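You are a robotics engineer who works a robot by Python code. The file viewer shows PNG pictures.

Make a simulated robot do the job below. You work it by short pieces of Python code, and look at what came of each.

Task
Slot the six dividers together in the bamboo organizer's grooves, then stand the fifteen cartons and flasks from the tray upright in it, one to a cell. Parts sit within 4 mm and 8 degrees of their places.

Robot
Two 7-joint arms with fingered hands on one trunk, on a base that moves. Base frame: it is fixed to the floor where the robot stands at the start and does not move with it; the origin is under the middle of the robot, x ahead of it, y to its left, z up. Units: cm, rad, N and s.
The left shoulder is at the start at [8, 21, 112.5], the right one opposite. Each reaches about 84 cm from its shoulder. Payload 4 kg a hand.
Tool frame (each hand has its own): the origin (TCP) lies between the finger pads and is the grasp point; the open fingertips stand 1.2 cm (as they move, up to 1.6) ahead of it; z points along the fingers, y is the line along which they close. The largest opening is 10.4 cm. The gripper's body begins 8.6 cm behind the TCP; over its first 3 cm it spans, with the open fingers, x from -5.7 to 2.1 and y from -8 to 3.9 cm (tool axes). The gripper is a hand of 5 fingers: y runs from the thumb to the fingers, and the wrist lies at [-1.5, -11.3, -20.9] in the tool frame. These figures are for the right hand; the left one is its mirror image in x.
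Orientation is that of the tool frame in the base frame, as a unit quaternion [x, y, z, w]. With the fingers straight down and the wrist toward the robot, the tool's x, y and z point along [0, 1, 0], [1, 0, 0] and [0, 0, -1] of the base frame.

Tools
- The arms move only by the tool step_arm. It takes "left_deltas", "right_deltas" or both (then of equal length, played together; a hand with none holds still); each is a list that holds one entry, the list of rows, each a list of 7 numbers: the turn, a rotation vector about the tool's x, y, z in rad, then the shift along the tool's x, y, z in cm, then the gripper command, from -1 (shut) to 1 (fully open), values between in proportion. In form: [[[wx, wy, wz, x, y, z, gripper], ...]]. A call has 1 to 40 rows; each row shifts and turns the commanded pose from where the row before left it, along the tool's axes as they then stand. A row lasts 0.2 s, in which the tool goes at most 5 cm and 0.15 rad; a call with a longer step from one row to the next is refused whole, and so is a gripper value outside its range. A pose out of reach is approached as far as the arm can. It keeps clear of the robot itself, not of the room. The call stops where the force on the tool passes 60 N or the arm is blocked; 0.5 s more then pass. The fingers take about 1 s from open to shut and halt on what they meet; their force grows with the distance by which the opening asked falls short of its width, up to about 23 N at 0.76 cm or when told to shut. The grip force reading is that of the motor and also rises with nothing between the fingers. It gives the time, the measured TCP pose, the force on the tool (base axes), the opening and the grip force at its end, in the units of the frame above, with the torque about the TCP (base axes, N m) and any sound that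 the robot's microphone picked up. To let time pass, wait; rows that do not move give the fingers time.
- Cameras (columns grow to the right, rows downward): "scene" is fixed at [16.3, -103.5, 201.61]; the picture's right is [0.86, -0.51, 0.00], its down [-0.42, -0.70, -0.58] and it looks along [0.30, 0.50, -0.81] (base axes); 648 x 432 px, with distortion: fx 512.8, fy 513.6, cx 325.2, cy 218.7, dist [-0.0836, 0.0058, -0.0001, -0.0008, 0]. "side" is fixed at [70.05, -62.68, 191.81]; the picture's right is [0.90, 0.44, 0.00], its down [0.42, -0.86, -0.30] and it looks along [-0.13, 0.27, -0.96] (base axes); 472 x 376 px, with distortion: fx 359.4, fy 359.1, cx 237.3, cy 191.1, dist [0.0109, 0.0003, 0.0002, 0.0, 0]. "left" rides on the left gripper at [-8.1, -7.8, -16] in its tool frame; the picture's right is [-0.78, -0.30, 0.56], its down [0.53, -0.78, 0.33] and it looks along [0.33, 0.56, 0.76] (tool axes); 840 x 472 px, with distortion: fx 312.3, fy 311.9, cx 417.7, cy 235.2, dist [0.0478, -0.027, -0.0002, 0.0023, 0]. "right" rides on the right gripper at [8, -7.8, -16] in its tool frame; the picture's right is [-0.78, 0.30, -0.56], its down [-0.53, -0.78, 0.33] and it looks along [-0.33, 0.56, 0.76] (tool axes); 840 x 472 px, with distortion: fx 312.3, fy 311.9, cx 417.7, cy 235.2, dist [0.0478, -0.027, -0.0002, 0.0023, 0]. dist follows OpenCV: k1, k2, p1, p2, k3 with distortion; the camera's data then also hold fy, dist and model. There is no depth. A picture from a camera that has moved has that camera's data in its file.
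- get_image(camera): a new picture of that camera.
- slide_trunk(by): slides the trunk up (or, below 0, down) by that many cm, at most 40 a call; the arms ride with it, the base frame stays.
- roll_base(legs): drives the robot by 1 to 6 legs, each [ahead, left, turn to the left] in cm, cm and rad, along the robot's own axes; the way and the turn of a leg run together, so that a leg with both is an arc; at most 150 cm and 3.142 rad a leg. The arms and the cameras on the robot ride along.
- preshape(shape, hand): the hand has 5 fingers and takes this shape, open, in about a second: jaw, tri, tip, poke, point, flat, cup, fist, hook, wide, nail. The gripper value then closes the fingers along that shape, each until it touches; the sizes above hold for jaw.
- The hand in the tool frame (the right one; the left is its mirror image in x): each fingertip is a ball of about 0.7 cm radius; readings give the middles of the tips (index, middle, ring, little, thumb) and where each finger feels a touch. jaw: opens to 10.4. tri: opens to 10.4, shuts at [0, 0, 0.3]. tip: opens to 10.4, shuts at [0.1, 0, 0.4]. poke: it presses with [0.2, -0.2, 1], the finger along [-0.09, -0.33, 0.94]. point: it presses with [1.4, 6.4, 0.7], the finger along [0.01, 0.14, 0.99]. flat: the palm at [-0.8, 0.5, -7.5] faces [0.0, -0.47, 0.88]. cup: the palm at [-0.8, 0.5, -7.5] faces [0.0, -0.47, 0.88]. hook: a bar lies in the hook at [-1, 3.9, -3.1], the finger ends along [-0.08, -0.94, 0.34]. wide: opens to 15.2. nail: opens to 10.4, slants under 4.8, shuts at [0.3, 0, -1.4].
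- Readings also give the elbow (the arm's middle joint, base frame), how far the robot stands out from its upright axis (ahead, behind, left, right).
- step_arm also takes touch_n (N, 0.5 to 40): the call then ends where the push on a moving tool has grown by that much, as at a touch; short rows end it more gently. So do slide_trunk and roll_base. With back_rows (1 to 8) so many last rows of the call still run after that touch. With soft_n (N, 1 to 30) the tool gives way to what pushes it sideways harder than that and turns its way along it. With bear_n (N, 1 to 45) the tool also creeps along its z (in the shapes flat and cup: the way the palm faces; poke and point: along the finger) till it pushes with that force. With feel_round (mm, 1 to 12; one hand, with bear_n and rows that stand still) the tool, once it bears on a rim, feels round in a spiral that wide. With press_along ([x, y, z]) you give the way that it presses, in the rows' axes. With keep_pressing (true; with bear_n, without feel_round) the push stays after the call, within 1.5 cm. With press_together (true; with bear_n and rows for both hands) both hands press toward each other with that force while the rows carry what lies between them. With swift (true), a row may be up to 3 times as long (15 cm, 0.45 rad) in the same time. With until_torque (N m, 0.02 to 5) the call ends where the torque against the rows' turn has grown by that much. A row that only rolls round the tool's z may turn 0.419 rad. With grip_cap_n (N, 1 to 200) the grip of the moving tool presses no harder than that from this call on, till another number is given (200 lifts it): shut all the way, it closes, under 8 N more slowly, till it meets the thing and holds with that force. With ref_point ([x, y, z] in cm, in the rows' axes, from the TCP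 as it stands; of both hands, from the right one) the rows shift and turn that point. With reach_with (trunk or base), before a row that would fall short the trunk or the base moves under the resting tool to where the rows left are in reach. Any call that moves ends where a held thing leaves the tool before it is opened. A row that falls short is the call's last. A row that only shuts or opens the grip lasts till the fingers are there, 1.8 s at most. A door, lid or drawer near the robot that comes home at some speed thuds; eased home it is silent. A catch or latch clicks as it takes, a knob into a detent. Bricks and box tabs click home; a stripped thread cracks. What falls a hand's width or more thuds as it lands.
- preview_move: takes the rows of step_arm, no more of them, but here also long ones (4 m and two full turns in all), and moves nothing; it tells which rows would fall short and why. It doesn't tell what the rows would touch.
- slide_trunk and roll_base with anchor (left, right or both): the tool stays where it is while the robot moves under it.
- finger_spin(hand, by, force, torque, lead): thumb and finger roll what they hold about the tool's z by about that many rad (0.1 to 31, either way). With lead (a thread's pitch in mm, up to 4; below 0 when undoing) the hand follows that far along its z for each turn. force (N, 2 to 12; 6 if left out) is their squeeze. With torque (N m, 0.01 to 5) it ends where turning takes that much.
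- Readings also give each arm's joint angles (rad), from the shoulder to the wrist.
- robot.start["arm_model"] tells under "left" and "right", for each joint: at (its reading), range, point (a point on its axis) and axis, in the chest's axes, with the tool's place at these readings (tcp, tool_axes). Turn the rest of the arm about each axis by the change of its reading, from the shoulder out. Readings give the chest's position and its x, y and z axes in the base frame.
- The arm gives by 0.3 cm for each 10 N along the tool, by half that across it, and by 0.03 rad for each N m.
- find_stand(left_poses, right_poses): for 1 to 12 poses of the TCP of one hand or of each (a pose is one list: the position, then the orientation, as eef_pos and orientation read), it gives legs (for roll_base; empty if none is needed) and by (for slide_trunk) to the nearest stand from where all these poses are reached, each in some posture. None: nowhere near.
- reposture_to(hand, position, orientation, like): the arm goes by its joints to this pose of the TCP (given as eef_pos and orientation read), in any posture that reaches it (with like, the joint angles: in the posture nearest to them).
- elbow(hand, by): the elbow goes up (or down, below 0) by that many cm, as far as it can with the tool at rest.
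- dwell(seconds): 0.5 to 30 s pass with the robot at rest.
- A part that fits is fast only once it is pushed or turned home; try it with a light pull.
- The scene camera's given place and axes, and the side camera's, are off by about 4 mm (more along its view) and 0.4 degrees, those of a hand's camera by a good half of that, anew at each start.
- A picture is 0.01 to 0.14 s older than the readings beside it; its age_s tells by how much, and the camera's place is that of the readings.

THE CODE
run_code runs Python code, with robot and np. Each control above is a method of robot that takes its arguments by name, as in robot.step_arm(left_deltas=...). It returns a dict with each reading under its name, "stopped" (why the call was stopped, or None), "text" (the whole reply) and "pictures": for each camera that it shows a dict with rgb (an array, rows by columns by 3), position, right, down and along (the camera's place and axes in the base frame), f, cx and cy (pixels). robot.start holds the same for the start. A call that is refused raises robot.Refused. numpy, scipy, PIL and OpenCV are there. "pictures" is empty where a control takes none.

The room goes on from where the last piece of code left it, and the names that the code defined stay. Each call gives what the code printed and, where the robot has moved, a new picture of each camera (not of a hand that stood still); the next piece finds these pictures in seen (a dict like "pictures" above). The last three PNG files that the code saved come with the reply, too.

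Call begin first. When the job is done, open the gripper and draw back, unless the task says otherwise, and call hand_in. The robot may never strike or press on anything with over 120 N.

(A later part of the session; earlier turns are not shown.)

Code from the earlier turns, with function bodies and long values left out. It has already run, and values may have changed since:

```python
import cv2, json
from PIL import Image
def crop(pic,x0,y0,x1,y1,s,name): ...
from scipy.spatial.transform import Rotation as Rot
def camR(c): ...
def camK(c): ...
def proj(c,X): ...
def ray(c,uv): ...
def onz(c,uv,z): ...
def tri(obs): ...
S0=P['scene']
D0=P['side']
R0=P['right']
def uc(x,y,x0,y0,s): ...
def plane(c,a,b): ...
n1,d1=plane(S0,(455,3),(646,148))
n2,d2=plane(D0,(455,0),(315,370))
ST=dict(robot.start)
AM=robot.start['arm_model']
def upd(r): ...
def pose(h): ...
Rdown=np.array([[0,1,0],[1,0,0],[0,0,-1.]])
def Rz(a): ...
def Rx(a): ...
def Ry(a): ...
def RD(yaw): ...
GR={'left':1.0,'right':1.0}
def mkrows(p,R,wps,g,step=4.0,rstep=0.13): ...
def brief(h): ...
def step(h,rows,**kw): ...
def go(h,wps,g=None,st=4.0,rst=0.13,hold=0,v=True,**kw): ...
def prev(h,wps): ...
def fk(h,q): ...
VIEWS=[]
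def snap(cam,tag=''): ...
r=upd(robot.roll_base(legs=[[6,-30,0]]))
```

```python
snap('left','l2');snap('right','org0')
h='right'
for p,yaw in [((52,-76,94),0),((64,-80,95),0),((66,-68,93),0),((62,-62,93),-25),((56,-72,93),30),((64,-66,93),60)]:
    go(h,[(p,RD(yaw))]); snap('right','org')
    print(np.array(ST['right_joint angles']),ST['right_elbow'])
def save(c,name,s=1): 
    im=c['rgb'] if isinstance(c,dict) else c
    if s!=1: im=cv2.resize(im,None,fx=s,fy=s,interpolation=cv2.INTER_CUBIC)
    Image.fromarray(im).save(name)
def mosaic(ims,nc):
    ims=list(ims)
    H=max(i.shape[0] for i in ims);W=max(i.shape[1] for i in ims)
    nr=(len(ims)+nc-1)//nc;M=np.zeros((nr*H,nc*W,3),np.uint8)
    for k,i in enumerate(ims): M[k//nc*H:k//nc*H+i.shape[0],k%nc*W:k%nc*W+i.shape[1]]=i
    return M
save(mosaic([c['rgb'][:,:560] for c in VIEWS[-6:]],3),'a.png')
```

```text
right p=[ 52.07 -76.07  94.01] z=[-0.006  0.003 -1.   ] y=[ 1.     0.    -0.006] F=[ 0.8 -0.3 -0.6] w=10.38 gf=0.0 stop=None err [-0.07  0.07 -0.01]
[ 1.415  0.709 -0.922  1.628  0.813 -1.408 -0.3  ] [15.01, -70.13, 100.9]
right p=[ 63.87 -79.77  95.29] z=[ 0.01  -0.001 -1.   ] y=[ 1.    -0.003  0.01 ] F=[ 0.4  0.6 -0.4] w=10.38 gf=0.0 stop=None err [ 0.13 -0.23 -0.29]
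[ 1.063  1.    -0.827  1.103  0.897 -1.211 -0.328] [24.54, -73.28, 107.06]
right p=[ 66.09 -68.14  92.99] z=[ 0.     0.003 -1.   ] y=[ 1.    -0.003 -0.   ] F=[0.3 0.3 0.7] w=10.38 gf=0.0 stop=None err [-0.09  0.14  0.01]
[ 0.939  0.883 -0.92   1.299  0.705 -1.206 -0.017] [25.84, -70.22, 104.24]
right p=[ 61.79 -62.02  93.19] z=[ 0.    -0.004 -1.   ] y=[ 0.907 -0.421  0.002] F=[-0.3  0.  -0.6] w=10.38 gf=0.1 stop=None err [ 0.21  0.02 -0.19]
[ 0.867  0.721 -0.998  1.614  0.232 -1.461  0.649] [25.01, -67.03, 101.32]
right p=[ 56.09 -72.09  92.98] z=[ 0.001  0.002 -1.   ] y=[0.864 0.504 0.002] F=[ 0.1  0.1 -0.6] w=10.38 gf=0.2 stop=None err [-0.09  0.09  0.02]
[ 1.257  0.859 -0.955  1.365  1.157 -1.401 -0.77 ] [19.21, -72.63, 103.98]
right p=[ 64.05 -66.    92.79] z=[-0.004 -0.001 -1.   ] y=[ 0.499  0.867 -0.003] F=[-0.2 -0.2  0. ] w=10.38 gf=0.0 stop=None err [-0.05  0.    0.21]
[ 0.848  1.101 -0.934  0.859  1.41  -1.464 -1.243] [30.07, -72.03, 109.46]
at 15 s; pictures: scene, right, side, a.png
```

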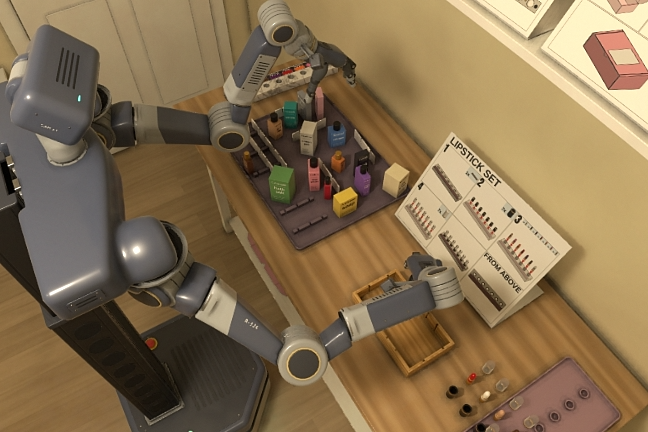

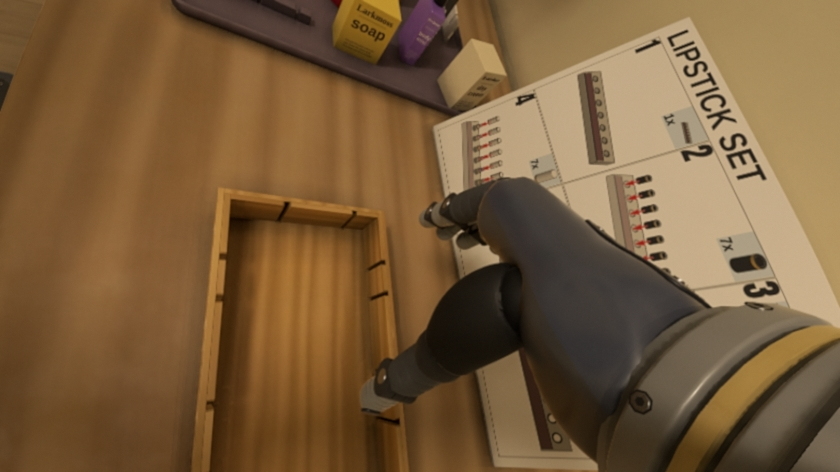

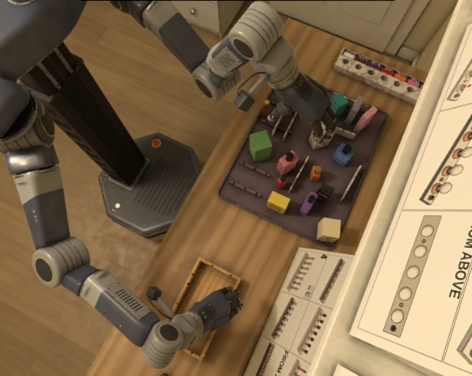

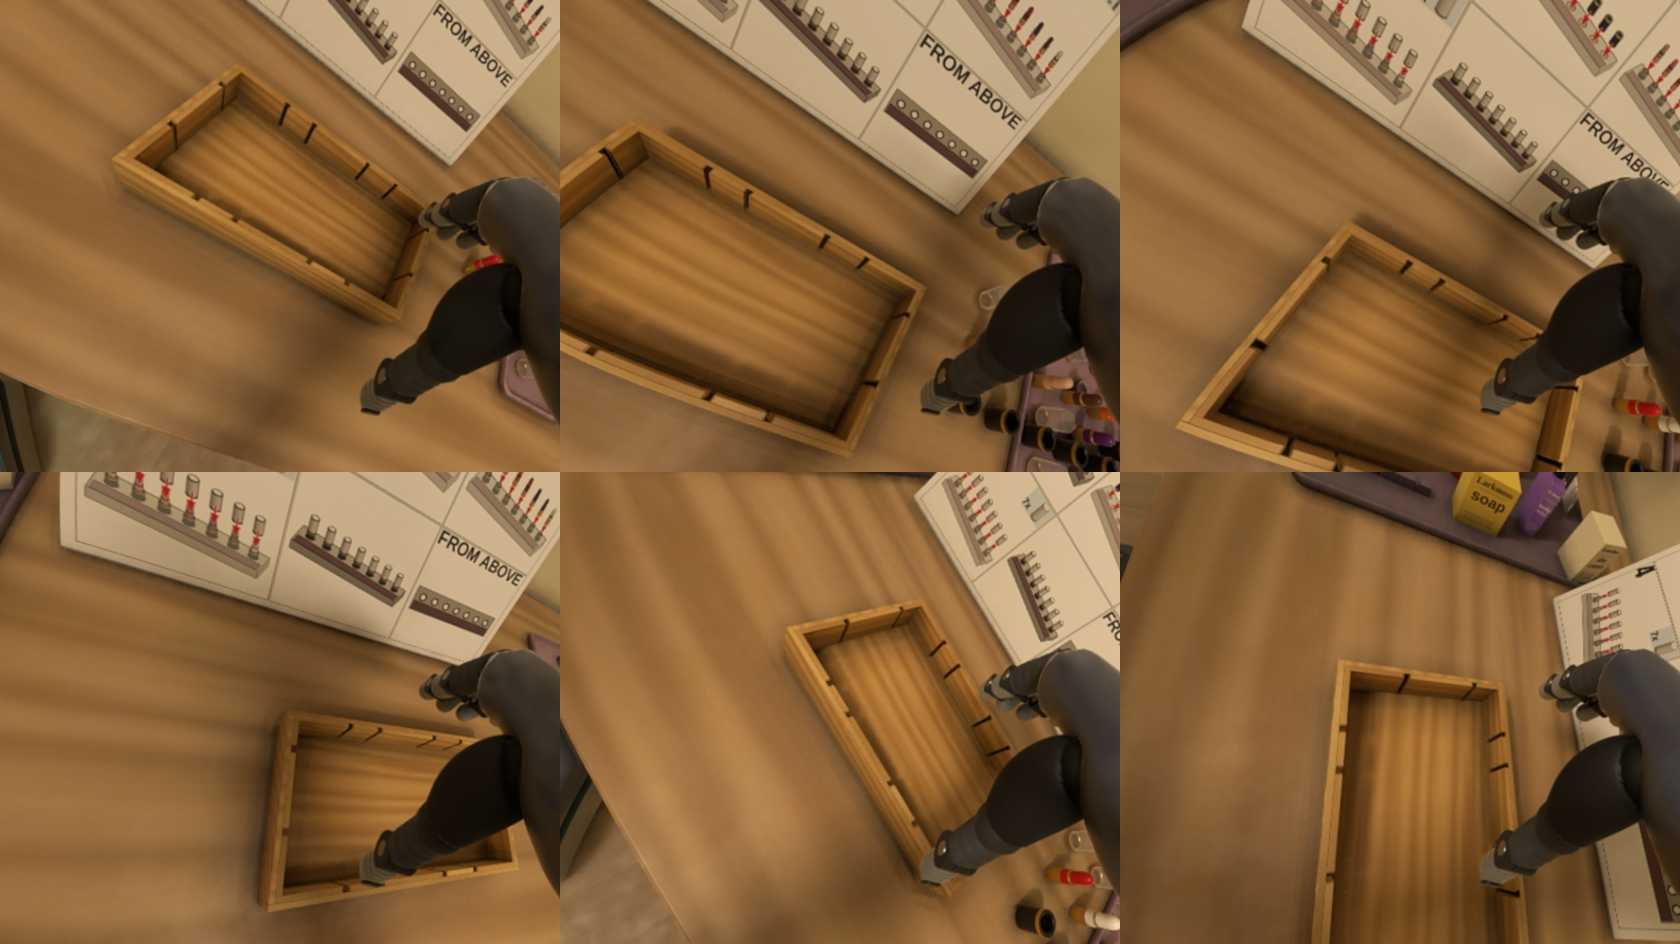

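```python
for i,c in enumerate(VIEWS): print(i,c['cam'],c['tag'],c['position'])
crop(VIEWS[4],100,50,440,340,4,'a.png')
crop(VIEWS[5],0,100,380,470,3.5,'b.png')
```

```text
0 left start [ 51.72  -3.55 138.47]
1 right start [ 28.48 -31.62 128.42]
2 left l2 [ 57.66 -33.95 138.54]
3 right org0 [ 34.56 -61.97 128.53]
4 right org [ 44.34 -68.06 109.99]
5 right org [ 56.04 -71.84 111.02]
6 right org [ 58.25 -60.09 108.97]
7 right org [ 58.13 -51.35 108.94]
8 right org [ 45.15 -69.16 108.71]
9 right org [ 53.28 -68.77 108.75]
at 15 s; pictures: a.png, b.png
```

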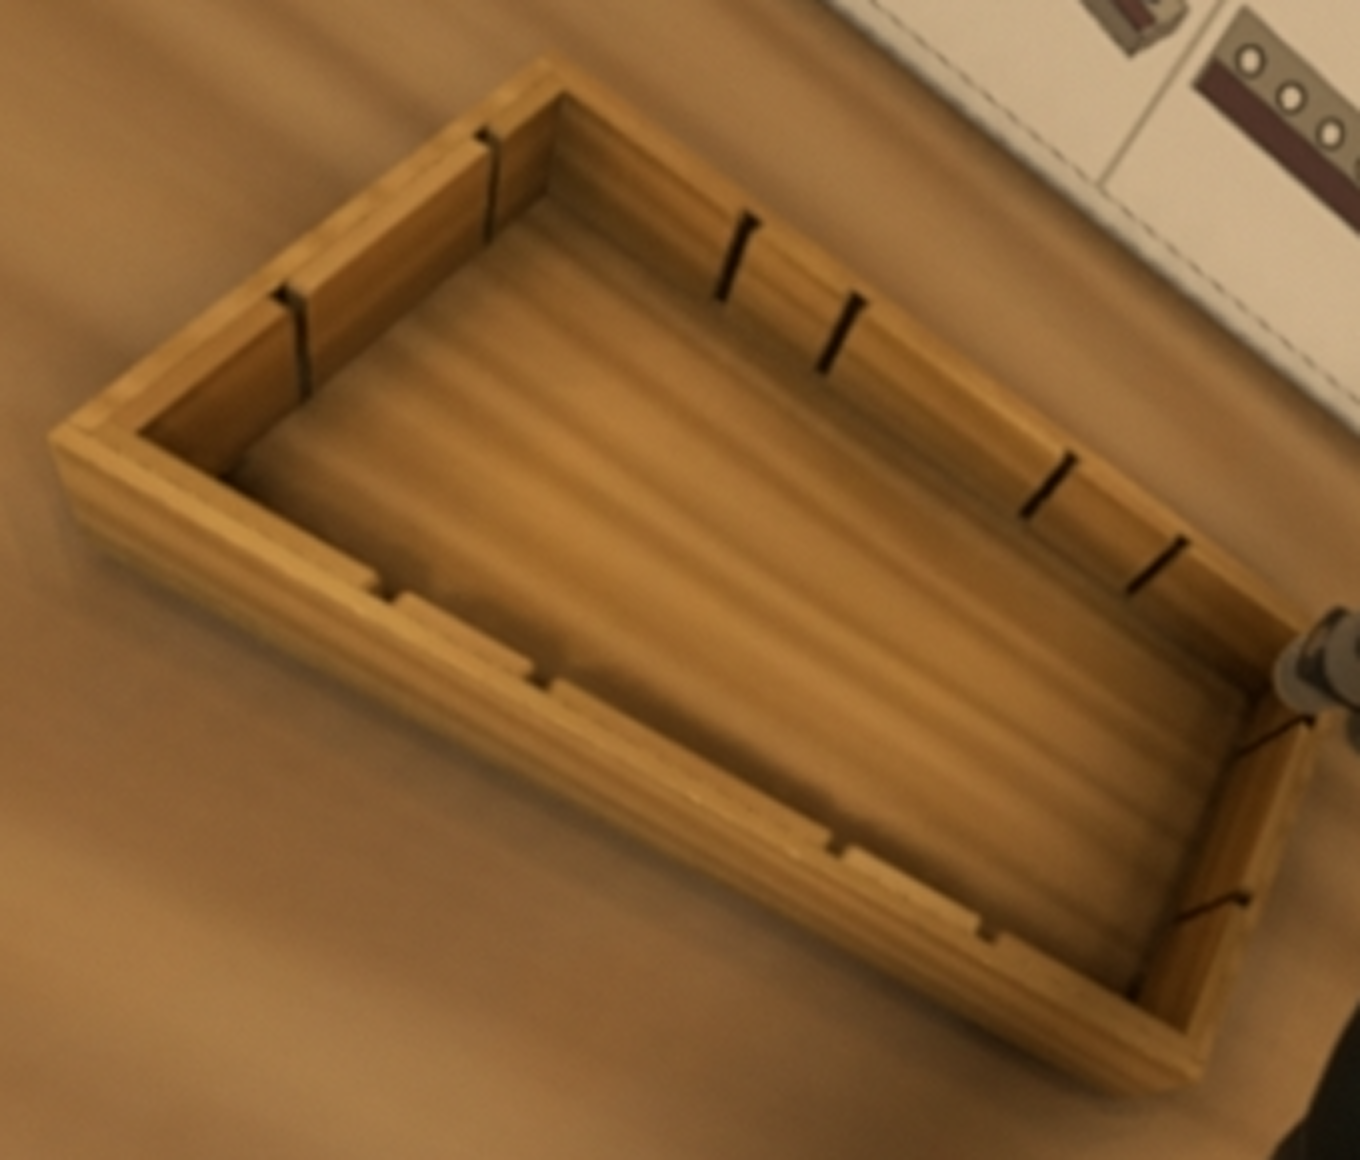

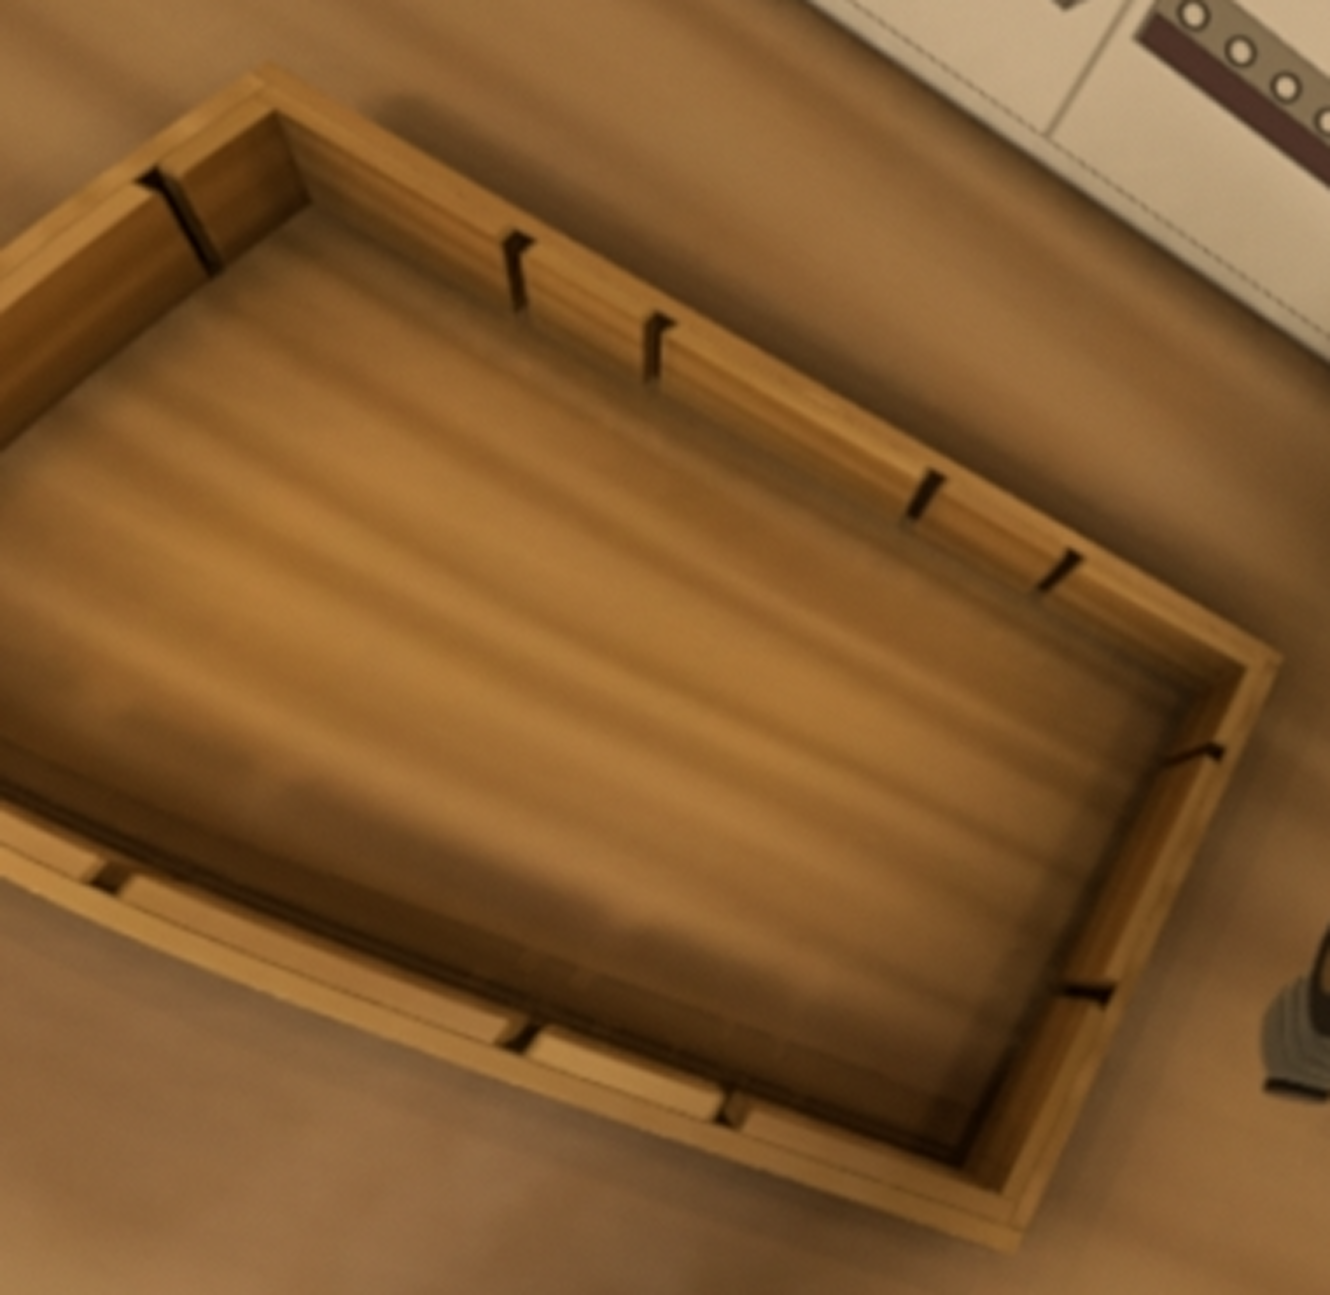

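```python
go('right',[((50,-72,105),RD(0))])
h='left'
n0=len(VIEWS)
for p,yaw in [((60,-12,100),0),((70,-10,98),0),((70,6,98),0),((62,14,98),0),((52,6,97),0),((66,-4,98),-40),((66,-22,98),-40),((60,10,98),-50)]:
    r=go(h,[(p,RD(yaw))],hold=1); snap('left','tray')
    if r['stopped']: break
save(mosaic([c['rgb'][:,280:] for c in VIEWS[n0:]],3),'a.png')
```

```text
right p=[ 49.89 -71.72 105.02] z=[-0.003  0.    -1.   ] y=[ 1.    -0.006 -0.003] F=[ 0.7  0.5 -0.3] w=10.38 gf=0.0 stop=None err [ 0.11 -0.28 -0.02]
left p=[ 59.78 -11.87 100.  ] z=[ 0.     0.003 -1.   ] y=[ 1.    -0.003 -0.   ] F=[ 0.3 -0.2 -0.8] w=10.37 gf=0.1 stop=None err [ 0.22 -0.13  0.  ]
left p=[ 69.95 -10.1   98.11] z=[-0.006 -0.003 -1.   ] y=[ 1.    -0.    -0.006] F=[-0.1 -0.3  0.6] w=10.37 gf=0.1 stop=None err [ 0.05  0.1  -0.11]
left p=[70.04  6.15 97.92] z=[-0.003 -0.003 -1.   ] y=[ 1.     0.006 -0.003] F=[ 0.2  0.6 -0.2] w=10.37 gf=0.0 stop=None err [-0.04 -0.15  0.08]
left p=[62.14 14.09 97.84] z=[ 0.004  0.001 -1.   ] y=[ 1.    -0.003  0.004] F=[ 0.3 -0.1  0.3] w=10.37 gf=0.0 stop=None err [-0.14 -0.09  0.16]
left p=[52.1   5.84 97.08] z=[ 0.004  0.001 -1.   ] y=[ 1.    -0.003  0.004] F=[ 0.2 -0.4  0.1] w=10.37 gf=0.0 stop=None err [-0.1   0.16 -0.08]
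left p=[65.94 -3.92 98.01] z=[-0.004  0.    -1.   ] y=[ 0.767 -0.642 -0.004] F=[ 0.2  0.7 -0.6] w=10.37 gf=0.1 stop=None err [ 0.06 -0.08 -0.01]
left p=[ 65.84 -21.97  98.  ] z=[ 0.002 -0.004 -1.   ] y=[ 0.768 -0.641  0.004] F=[ 0.2 -0.2 -0.3] w=10.37 gf=0.1 stop=None err [ 0.16 -0.03  0.  ]
left p=[60.22 10.07 98.08] z=[ 0.005  0.004 -1.   ] y=[ 0.645 -0.765  0.   ] F=[ 0.  -0.3 -0.4] w=10.37 gf=0.0 stop=None err [-0.22 -0.07 -0.08]
at 31 s; pictures: scene, right, left, side, a.png
```

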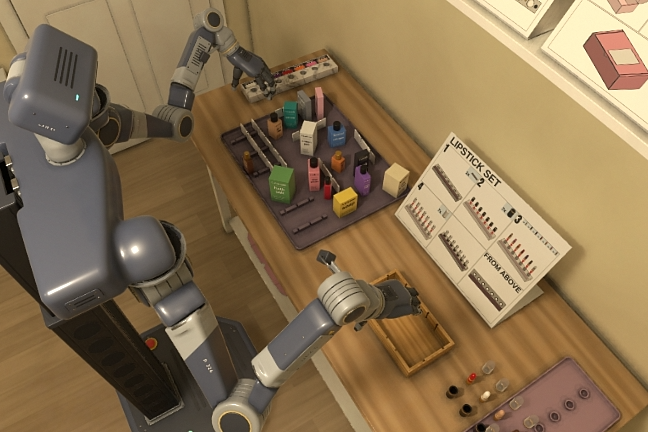

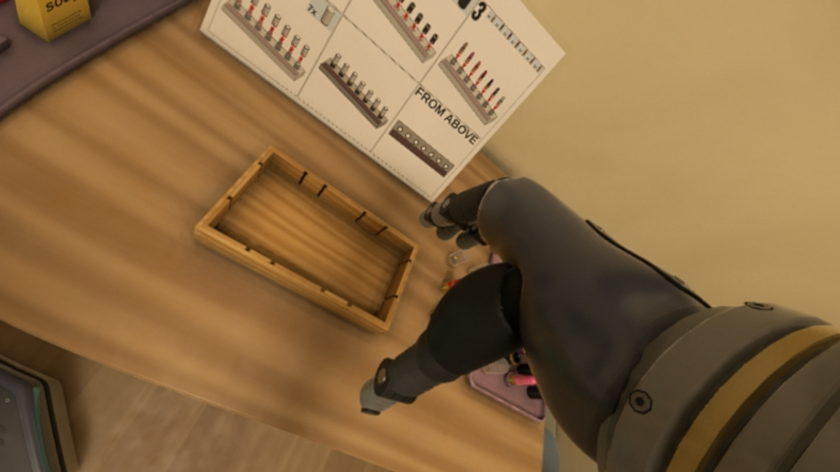

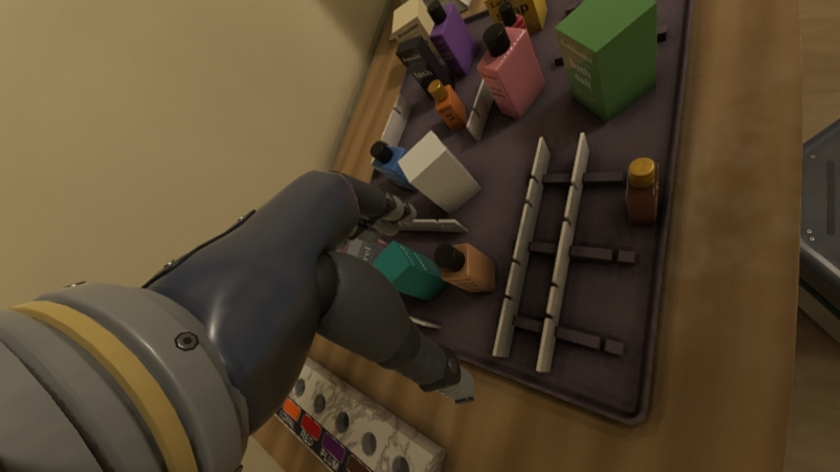

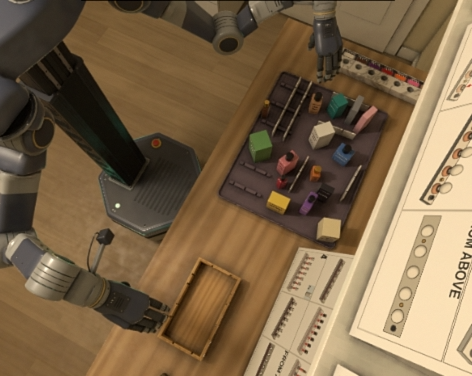

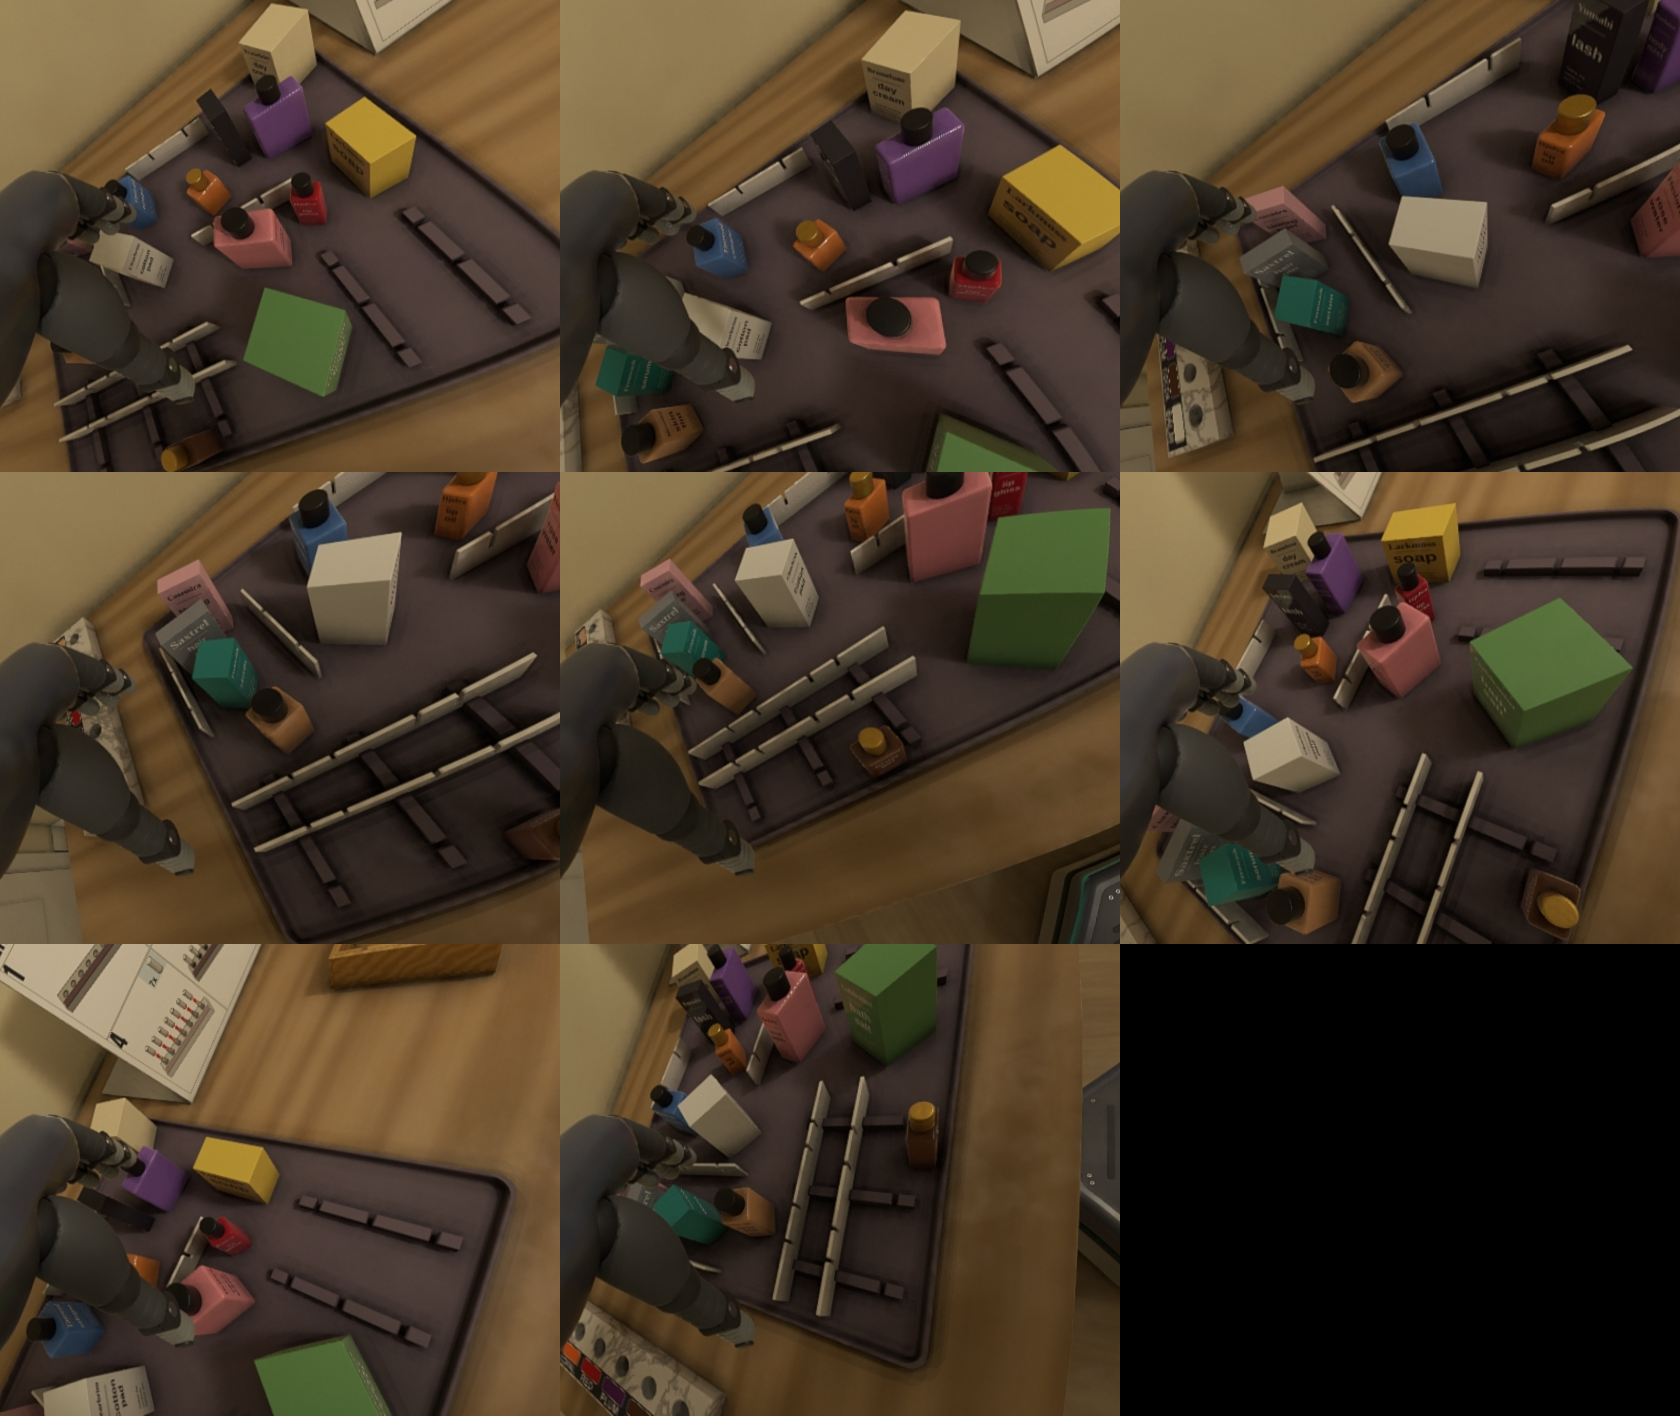

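```python
def cr(c,x0,y0,x1,y1,s,gain=1.0):
    im=c['rgb'][max(0,y0):y1,max(0,x0):x1]
    im=cv2.resize(im,None,fx=s,fy=s,interpolation=cv2.INTER_CUBIC)
    return np.clip(im.astype(float)*gain,0,255).astype(np.uint8)
save(mosaic([cr(VIEWS[12],520,20,840,240,4,1.4),cr(VIEWS[14],390,130,710,350,4,1.4)],1),'a.png')
save(mosaic([cr(VIEWS[13],410,90,640,280,4,1.4),cr(VIEWS[11],420,130,690,320,4,1.4)],1),'b.png')
```

```text
at 31 s; pictures: a.png, b.png
```

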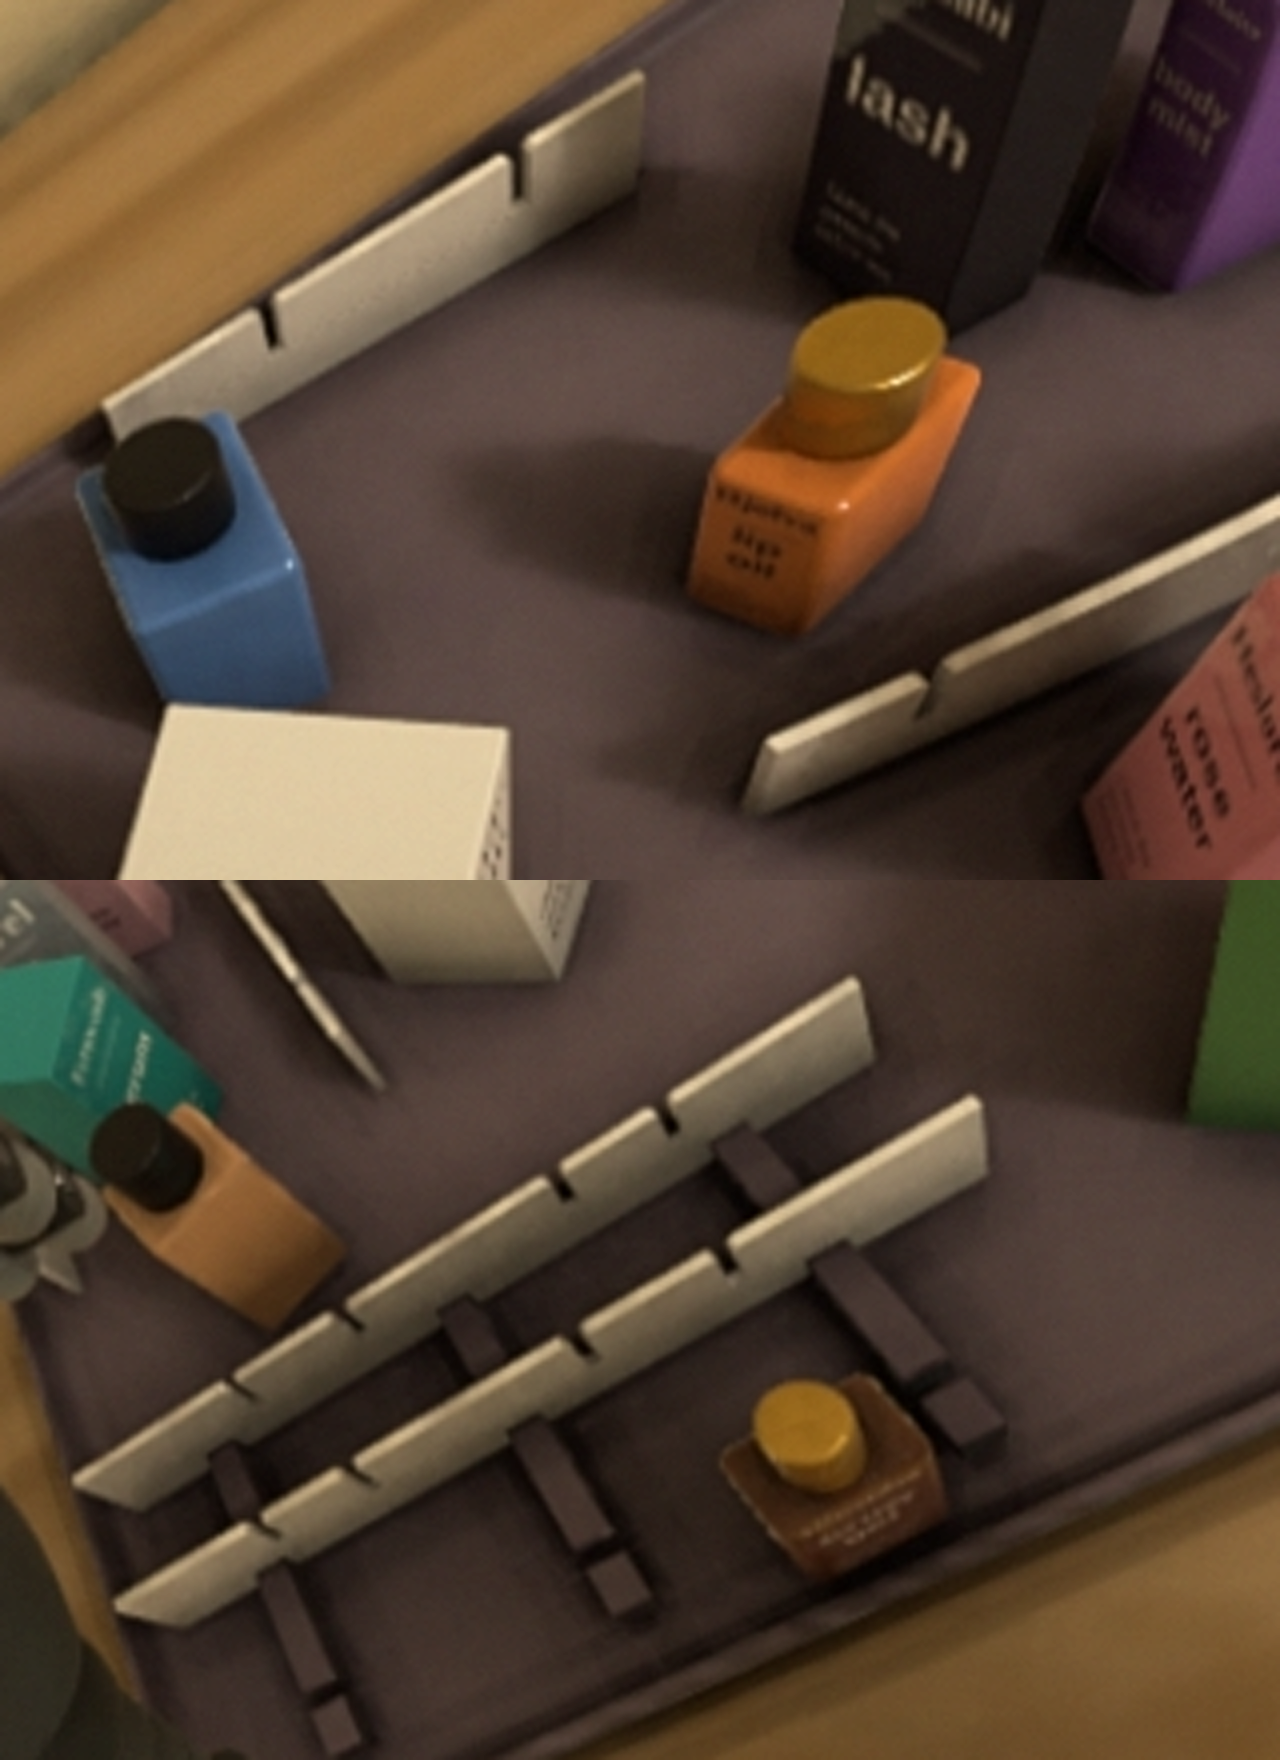

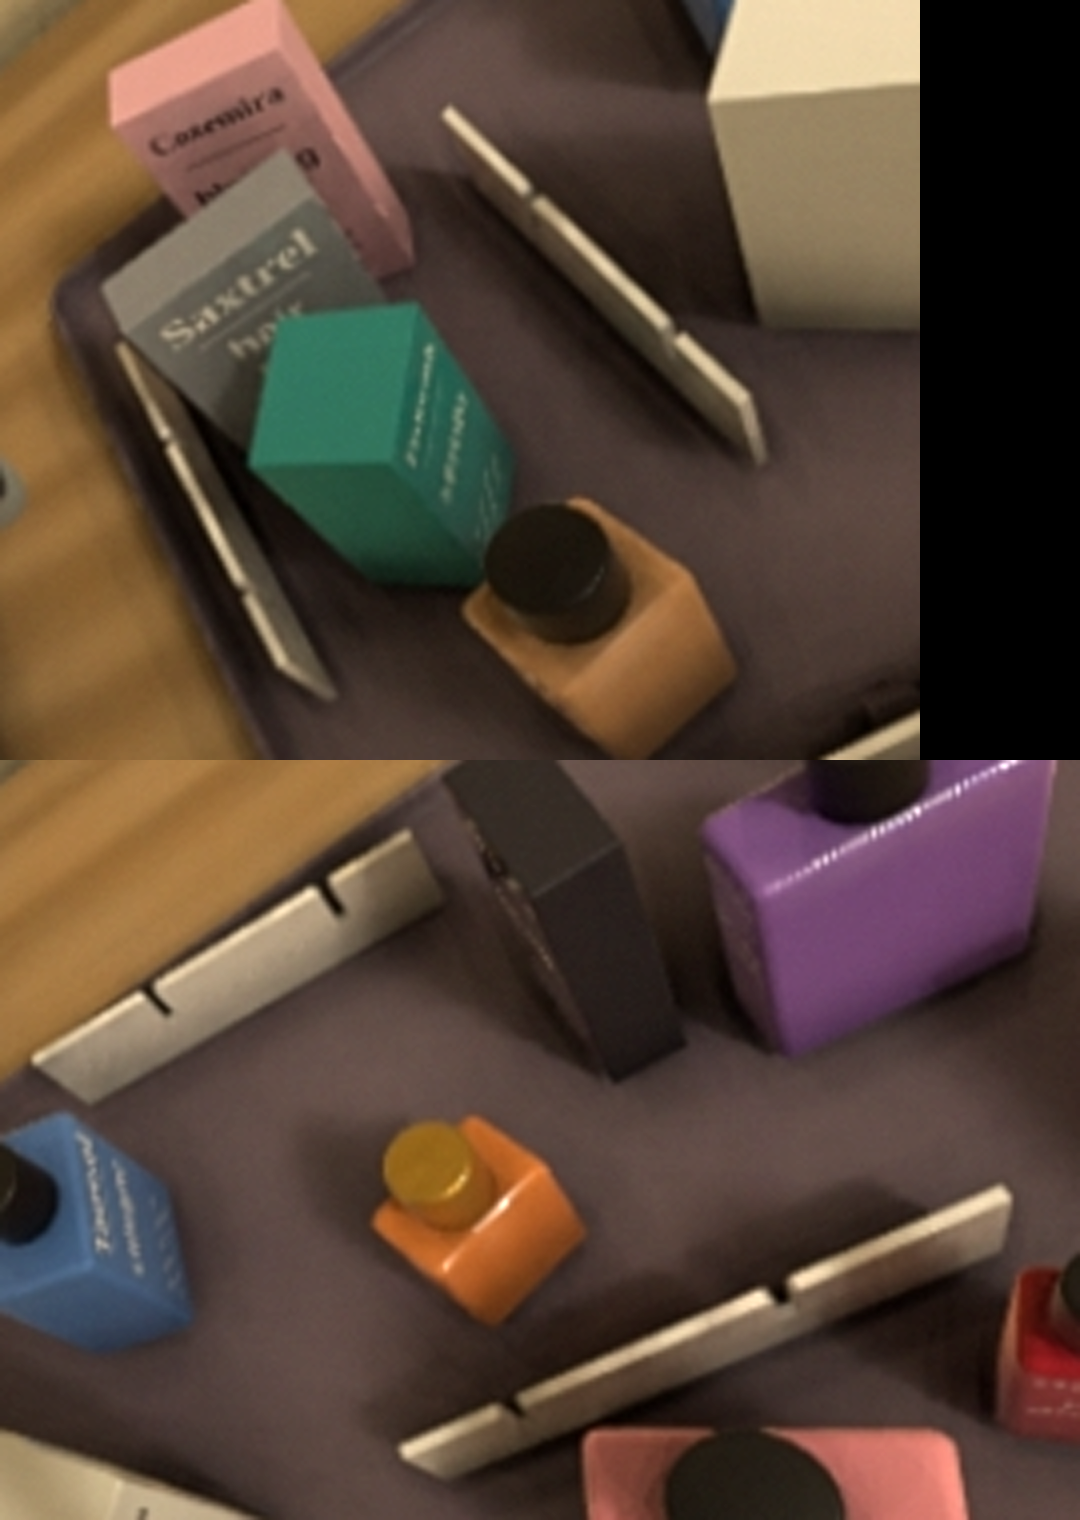

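```python
print('door',onz(S0,[(90,155),(170,125)],0), 'drawer',onz(D0,[(222,36),(160,8)],0))
go('left',[((58,10,108),RD(-30)),((42,2,112),RD(0))])
go('right',[((52,-55,108),RD(0))])
r=upd(robot.roll_base(legs=[[8,22,0]]));print(r['text'])
```

```text
door [[  2.877 121.468   0.   ]
 [ 48.651 120.042   0.   ]] drawer [[-10.966  80.485   0.   ]
 [-57.823  82.337   0.   ]]
left p=[ 41.84   2.11 112.08] z=[-0.007 -0.004 -1.   ] y=[ 1.    -0.001 -0.007] F=[0.3 0.1 0.1] w=10.37 gf=0.0 stop=None err [ 0.16 -0.11 -0.08]
right p=[ 51.95 -55.2  108.03] z=[-0.001 -0.001 -1.   ] y=[ 1.    -0.003 -0.001] F=[-0.7  0.3 -0.3] w=10.38 gf=0.0 stop=None err [ 0.05  0.2  -0.03]
time_s: 37.9
left_eef_pos: [50.0, 23.98, 111.92]
left_orientation: [0.708, 0.706, -0.004, -0.001]
left_contact_force: [-0.4, 0.7, -0.4]
left_torque: [-0.04, -0.02, 0.0]
left_gripper_width: 10.37
left_grip_force: 0.1
left_shape: jaw
left_fingertips: [[-0.56, 5.77, 0.3], [1.12, 5.88, 0.4], [2.78, 6.05, -0.03], [4.29, 5.69, -1.89], [-0.01, -5.88, 0.19]]
left_joint angles: [1.323, 1.042, -0.665, 2.239, 1.19, -2.014, 0.384]
left_elbow: [27.54, 36.87, 107.66]
right_eef_pos: [60.01, -33.14, 107.96]
right_orientation: [0.708, 0.706, 0.001, 0.002]
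right_contact_force: [0.0, -0.7, -0.4]
right_torque: [-0.02, -0.02, -0.04]
right_gripper_width: 10.38
right_grip_force: 0.0
right_shape: jaw
right_fingertips: [[0.53, 5.78, 0.3], [-1.13, 5.88, 0.4], [-2.81, 5.96, 0.06], [-4.3, 5.7, -1.88], [-0.03, -5.87, 0.16]]
right_joint angles: [0.998, 1.054, -0.969, 2.072, 0.836, -1.791, 0.581]
right_elbow: [34.51, -51.92, 108.37]
trunk travel left (down, up): [-61.8, 22.2]
robot x, y, heading: [14.11, -8.26, 0.0]
stands out: [53.6, 27.0, 53.1, 50.9]
chest position: [14.47, -8.31, 124.24]
chest axes: [[1.0, -0.0038, -0.0023], [0.0038, 1.0, -0.0014], [0.0023, 0.0014, 1.0]]
at 38 s; pictures: scene, right, left, side
```

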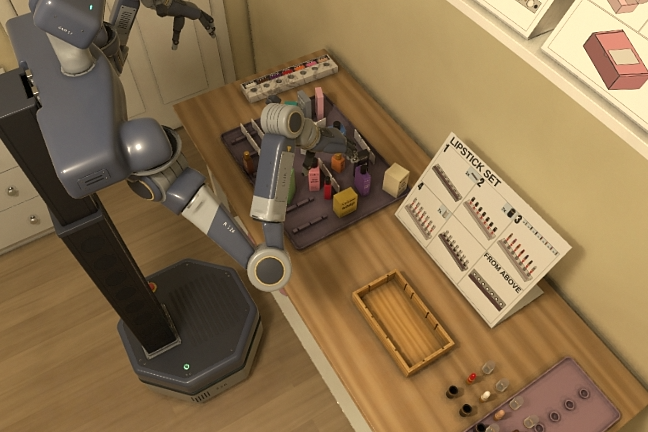

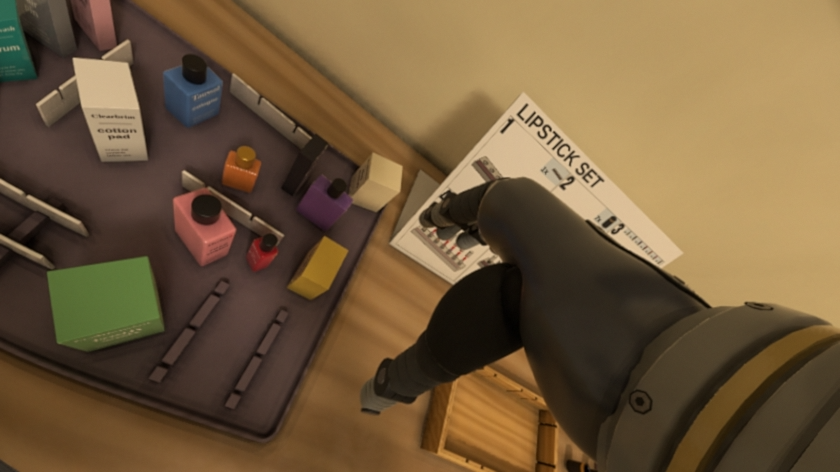

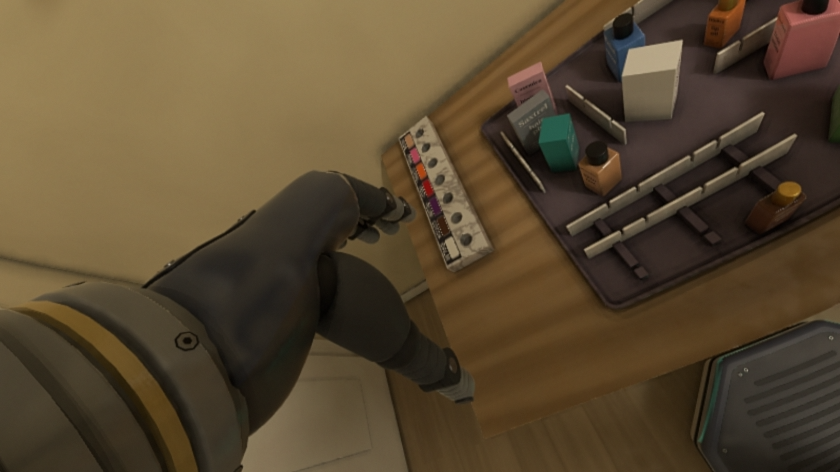

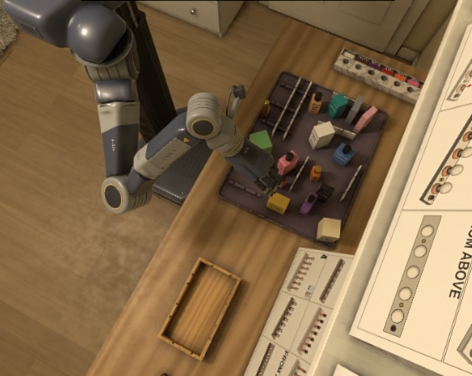

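```python
h='right'
snap('right','tray')
n0=len(VIEWS)
for p,yaw in [((60,-36,97),0),((72,-34,97),0),((84,-34,98),20),((82,-18,98),0),((68,-20,98),0),((58,-16,98),0),((64,-2,98),0),((80,-3,98),15),((76,2,98),60),((78,-22,98),60),((56,-8,98),50),((66,-28,98),-35)]:
    r=go(h,[(p,RD(yaw))],hold=1); snap('right','tray')
    if r['stopped']: break
save(mosaic([c['rgb'][:,:560] for c in VIEWS[n0:n0+6]],3),'a.png')
save(mosaic([c['rgb'][:,:560] for c in VIEWS[n0+6:]],3),'b.png')
print(n0)
```

```text
right p=[ 59.99 -36.22  97.06] z=[ 0.003 -0.    -1.   ] y=[ 1.    -0.003  0.003] F=[-0.8 -0.2 -0.1] w=10.38 gf=0.0 stop=None err [ 0.01  0.22 -0.06]
right p=[ 72.11 -33.91  97.04] z=[-0.004  0.001 -1.   ] y=[ 1.     0.006 -0.004] F=[ 0.7  0.1 -0.2] w=10.38 gf=0.0 stop=None err [-0.11 -0.09 -0.04]
right p=[ 83.92 -34.16  97.89] z=[ 0.005  0.004 -1.   ] y=[0.942 0.336 0.006] F=[ 0.  -0.1 -0.4] w=10.38 gf=0.0 stop=None err [0.08 0.16 0.11]
right p=[ 81.98 -17.97  98.02] z=[-0.003 -0.006 -1.   ] y=[ 1.     0.003 -0.003] F=[0.6 0.  0. ] w=10.39 gf=0.1 stop=None err [ 0.02 -0.03 -0.02]
right p=[ 68.11 -19.91  98.14] z=[ 0.004 -0.004 -1.   ] y=[1.    0.003 0.004] F=[-0.1 -0.2 -0.5] w=10.39 gf=0.0 stop=None err [-0.11 -0.09 -0.14]
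right p=[ 57.9  -15.85  97.83] z=[-0.006  0.003 -1.   ] y=[ 1.    -0.003 -0.006] F=[-0.9  0.5 -0.4] w=10.39 gf=0.0 stop=None err [ 0.1  -0.15  0.17]
right p=[63.82 -2.17 98.34] z=[ 0.001 -0.001 -1.   ] y=[1.    0.003 0.001] F=[-0.3 -0.6 -0.2] w=10.39 gf=0.0 stop=None err [ 0.18  0.17 -0.34]
right p=[80.09 -2.98 97.91] z=[ 0.002  0.003 -1.   ] y=[0.967 0.254 0.003] F=[-0.1  0.6 -0.4] w=10.39 gf=0.0 stop=None err [-0.09 -0.02  0.09]
right p=[76.01  1.86 97.85] z=[-0.001  0.002 -1.   ] y=[0.499 0.867 0.001] F=[0.5 1.1 0.2] w=10.39 gf=0.1 stop=None err [-0.01  0.14  0.15]
right p=[ 78.06 -21.85  97.96] z=[-0.001  0.002 -1.   ] y=[0.499 0.867 0.001] F=[ 0.3 -0.6  0.6] w=10.39 gf=0.0 stop=None err [-0.06 -0.15  0.04]
right p=[55.97 -7.97 98.05] z=[ 0.004 -0.008 -1.   ] y=[ 0.645  0.765 -0.004] F=[ 0.3 -0.5 -1.1] w=10.39 gf=0.1 stop=None err [ 0.03 -0.03 -0.05]
right p=[ 65.94 -28.14  97.86] z=[-0.001  0.006 -1.   ] y=[ 0.821 -0.571 -0.004] F=[ 0.3 -1.1  0. ] w=10.39 gf=0.1 stop=None err [0.06 0.14 0.14]
19
at 60 s; pictures: scene, right, side, a.png, b.png
```

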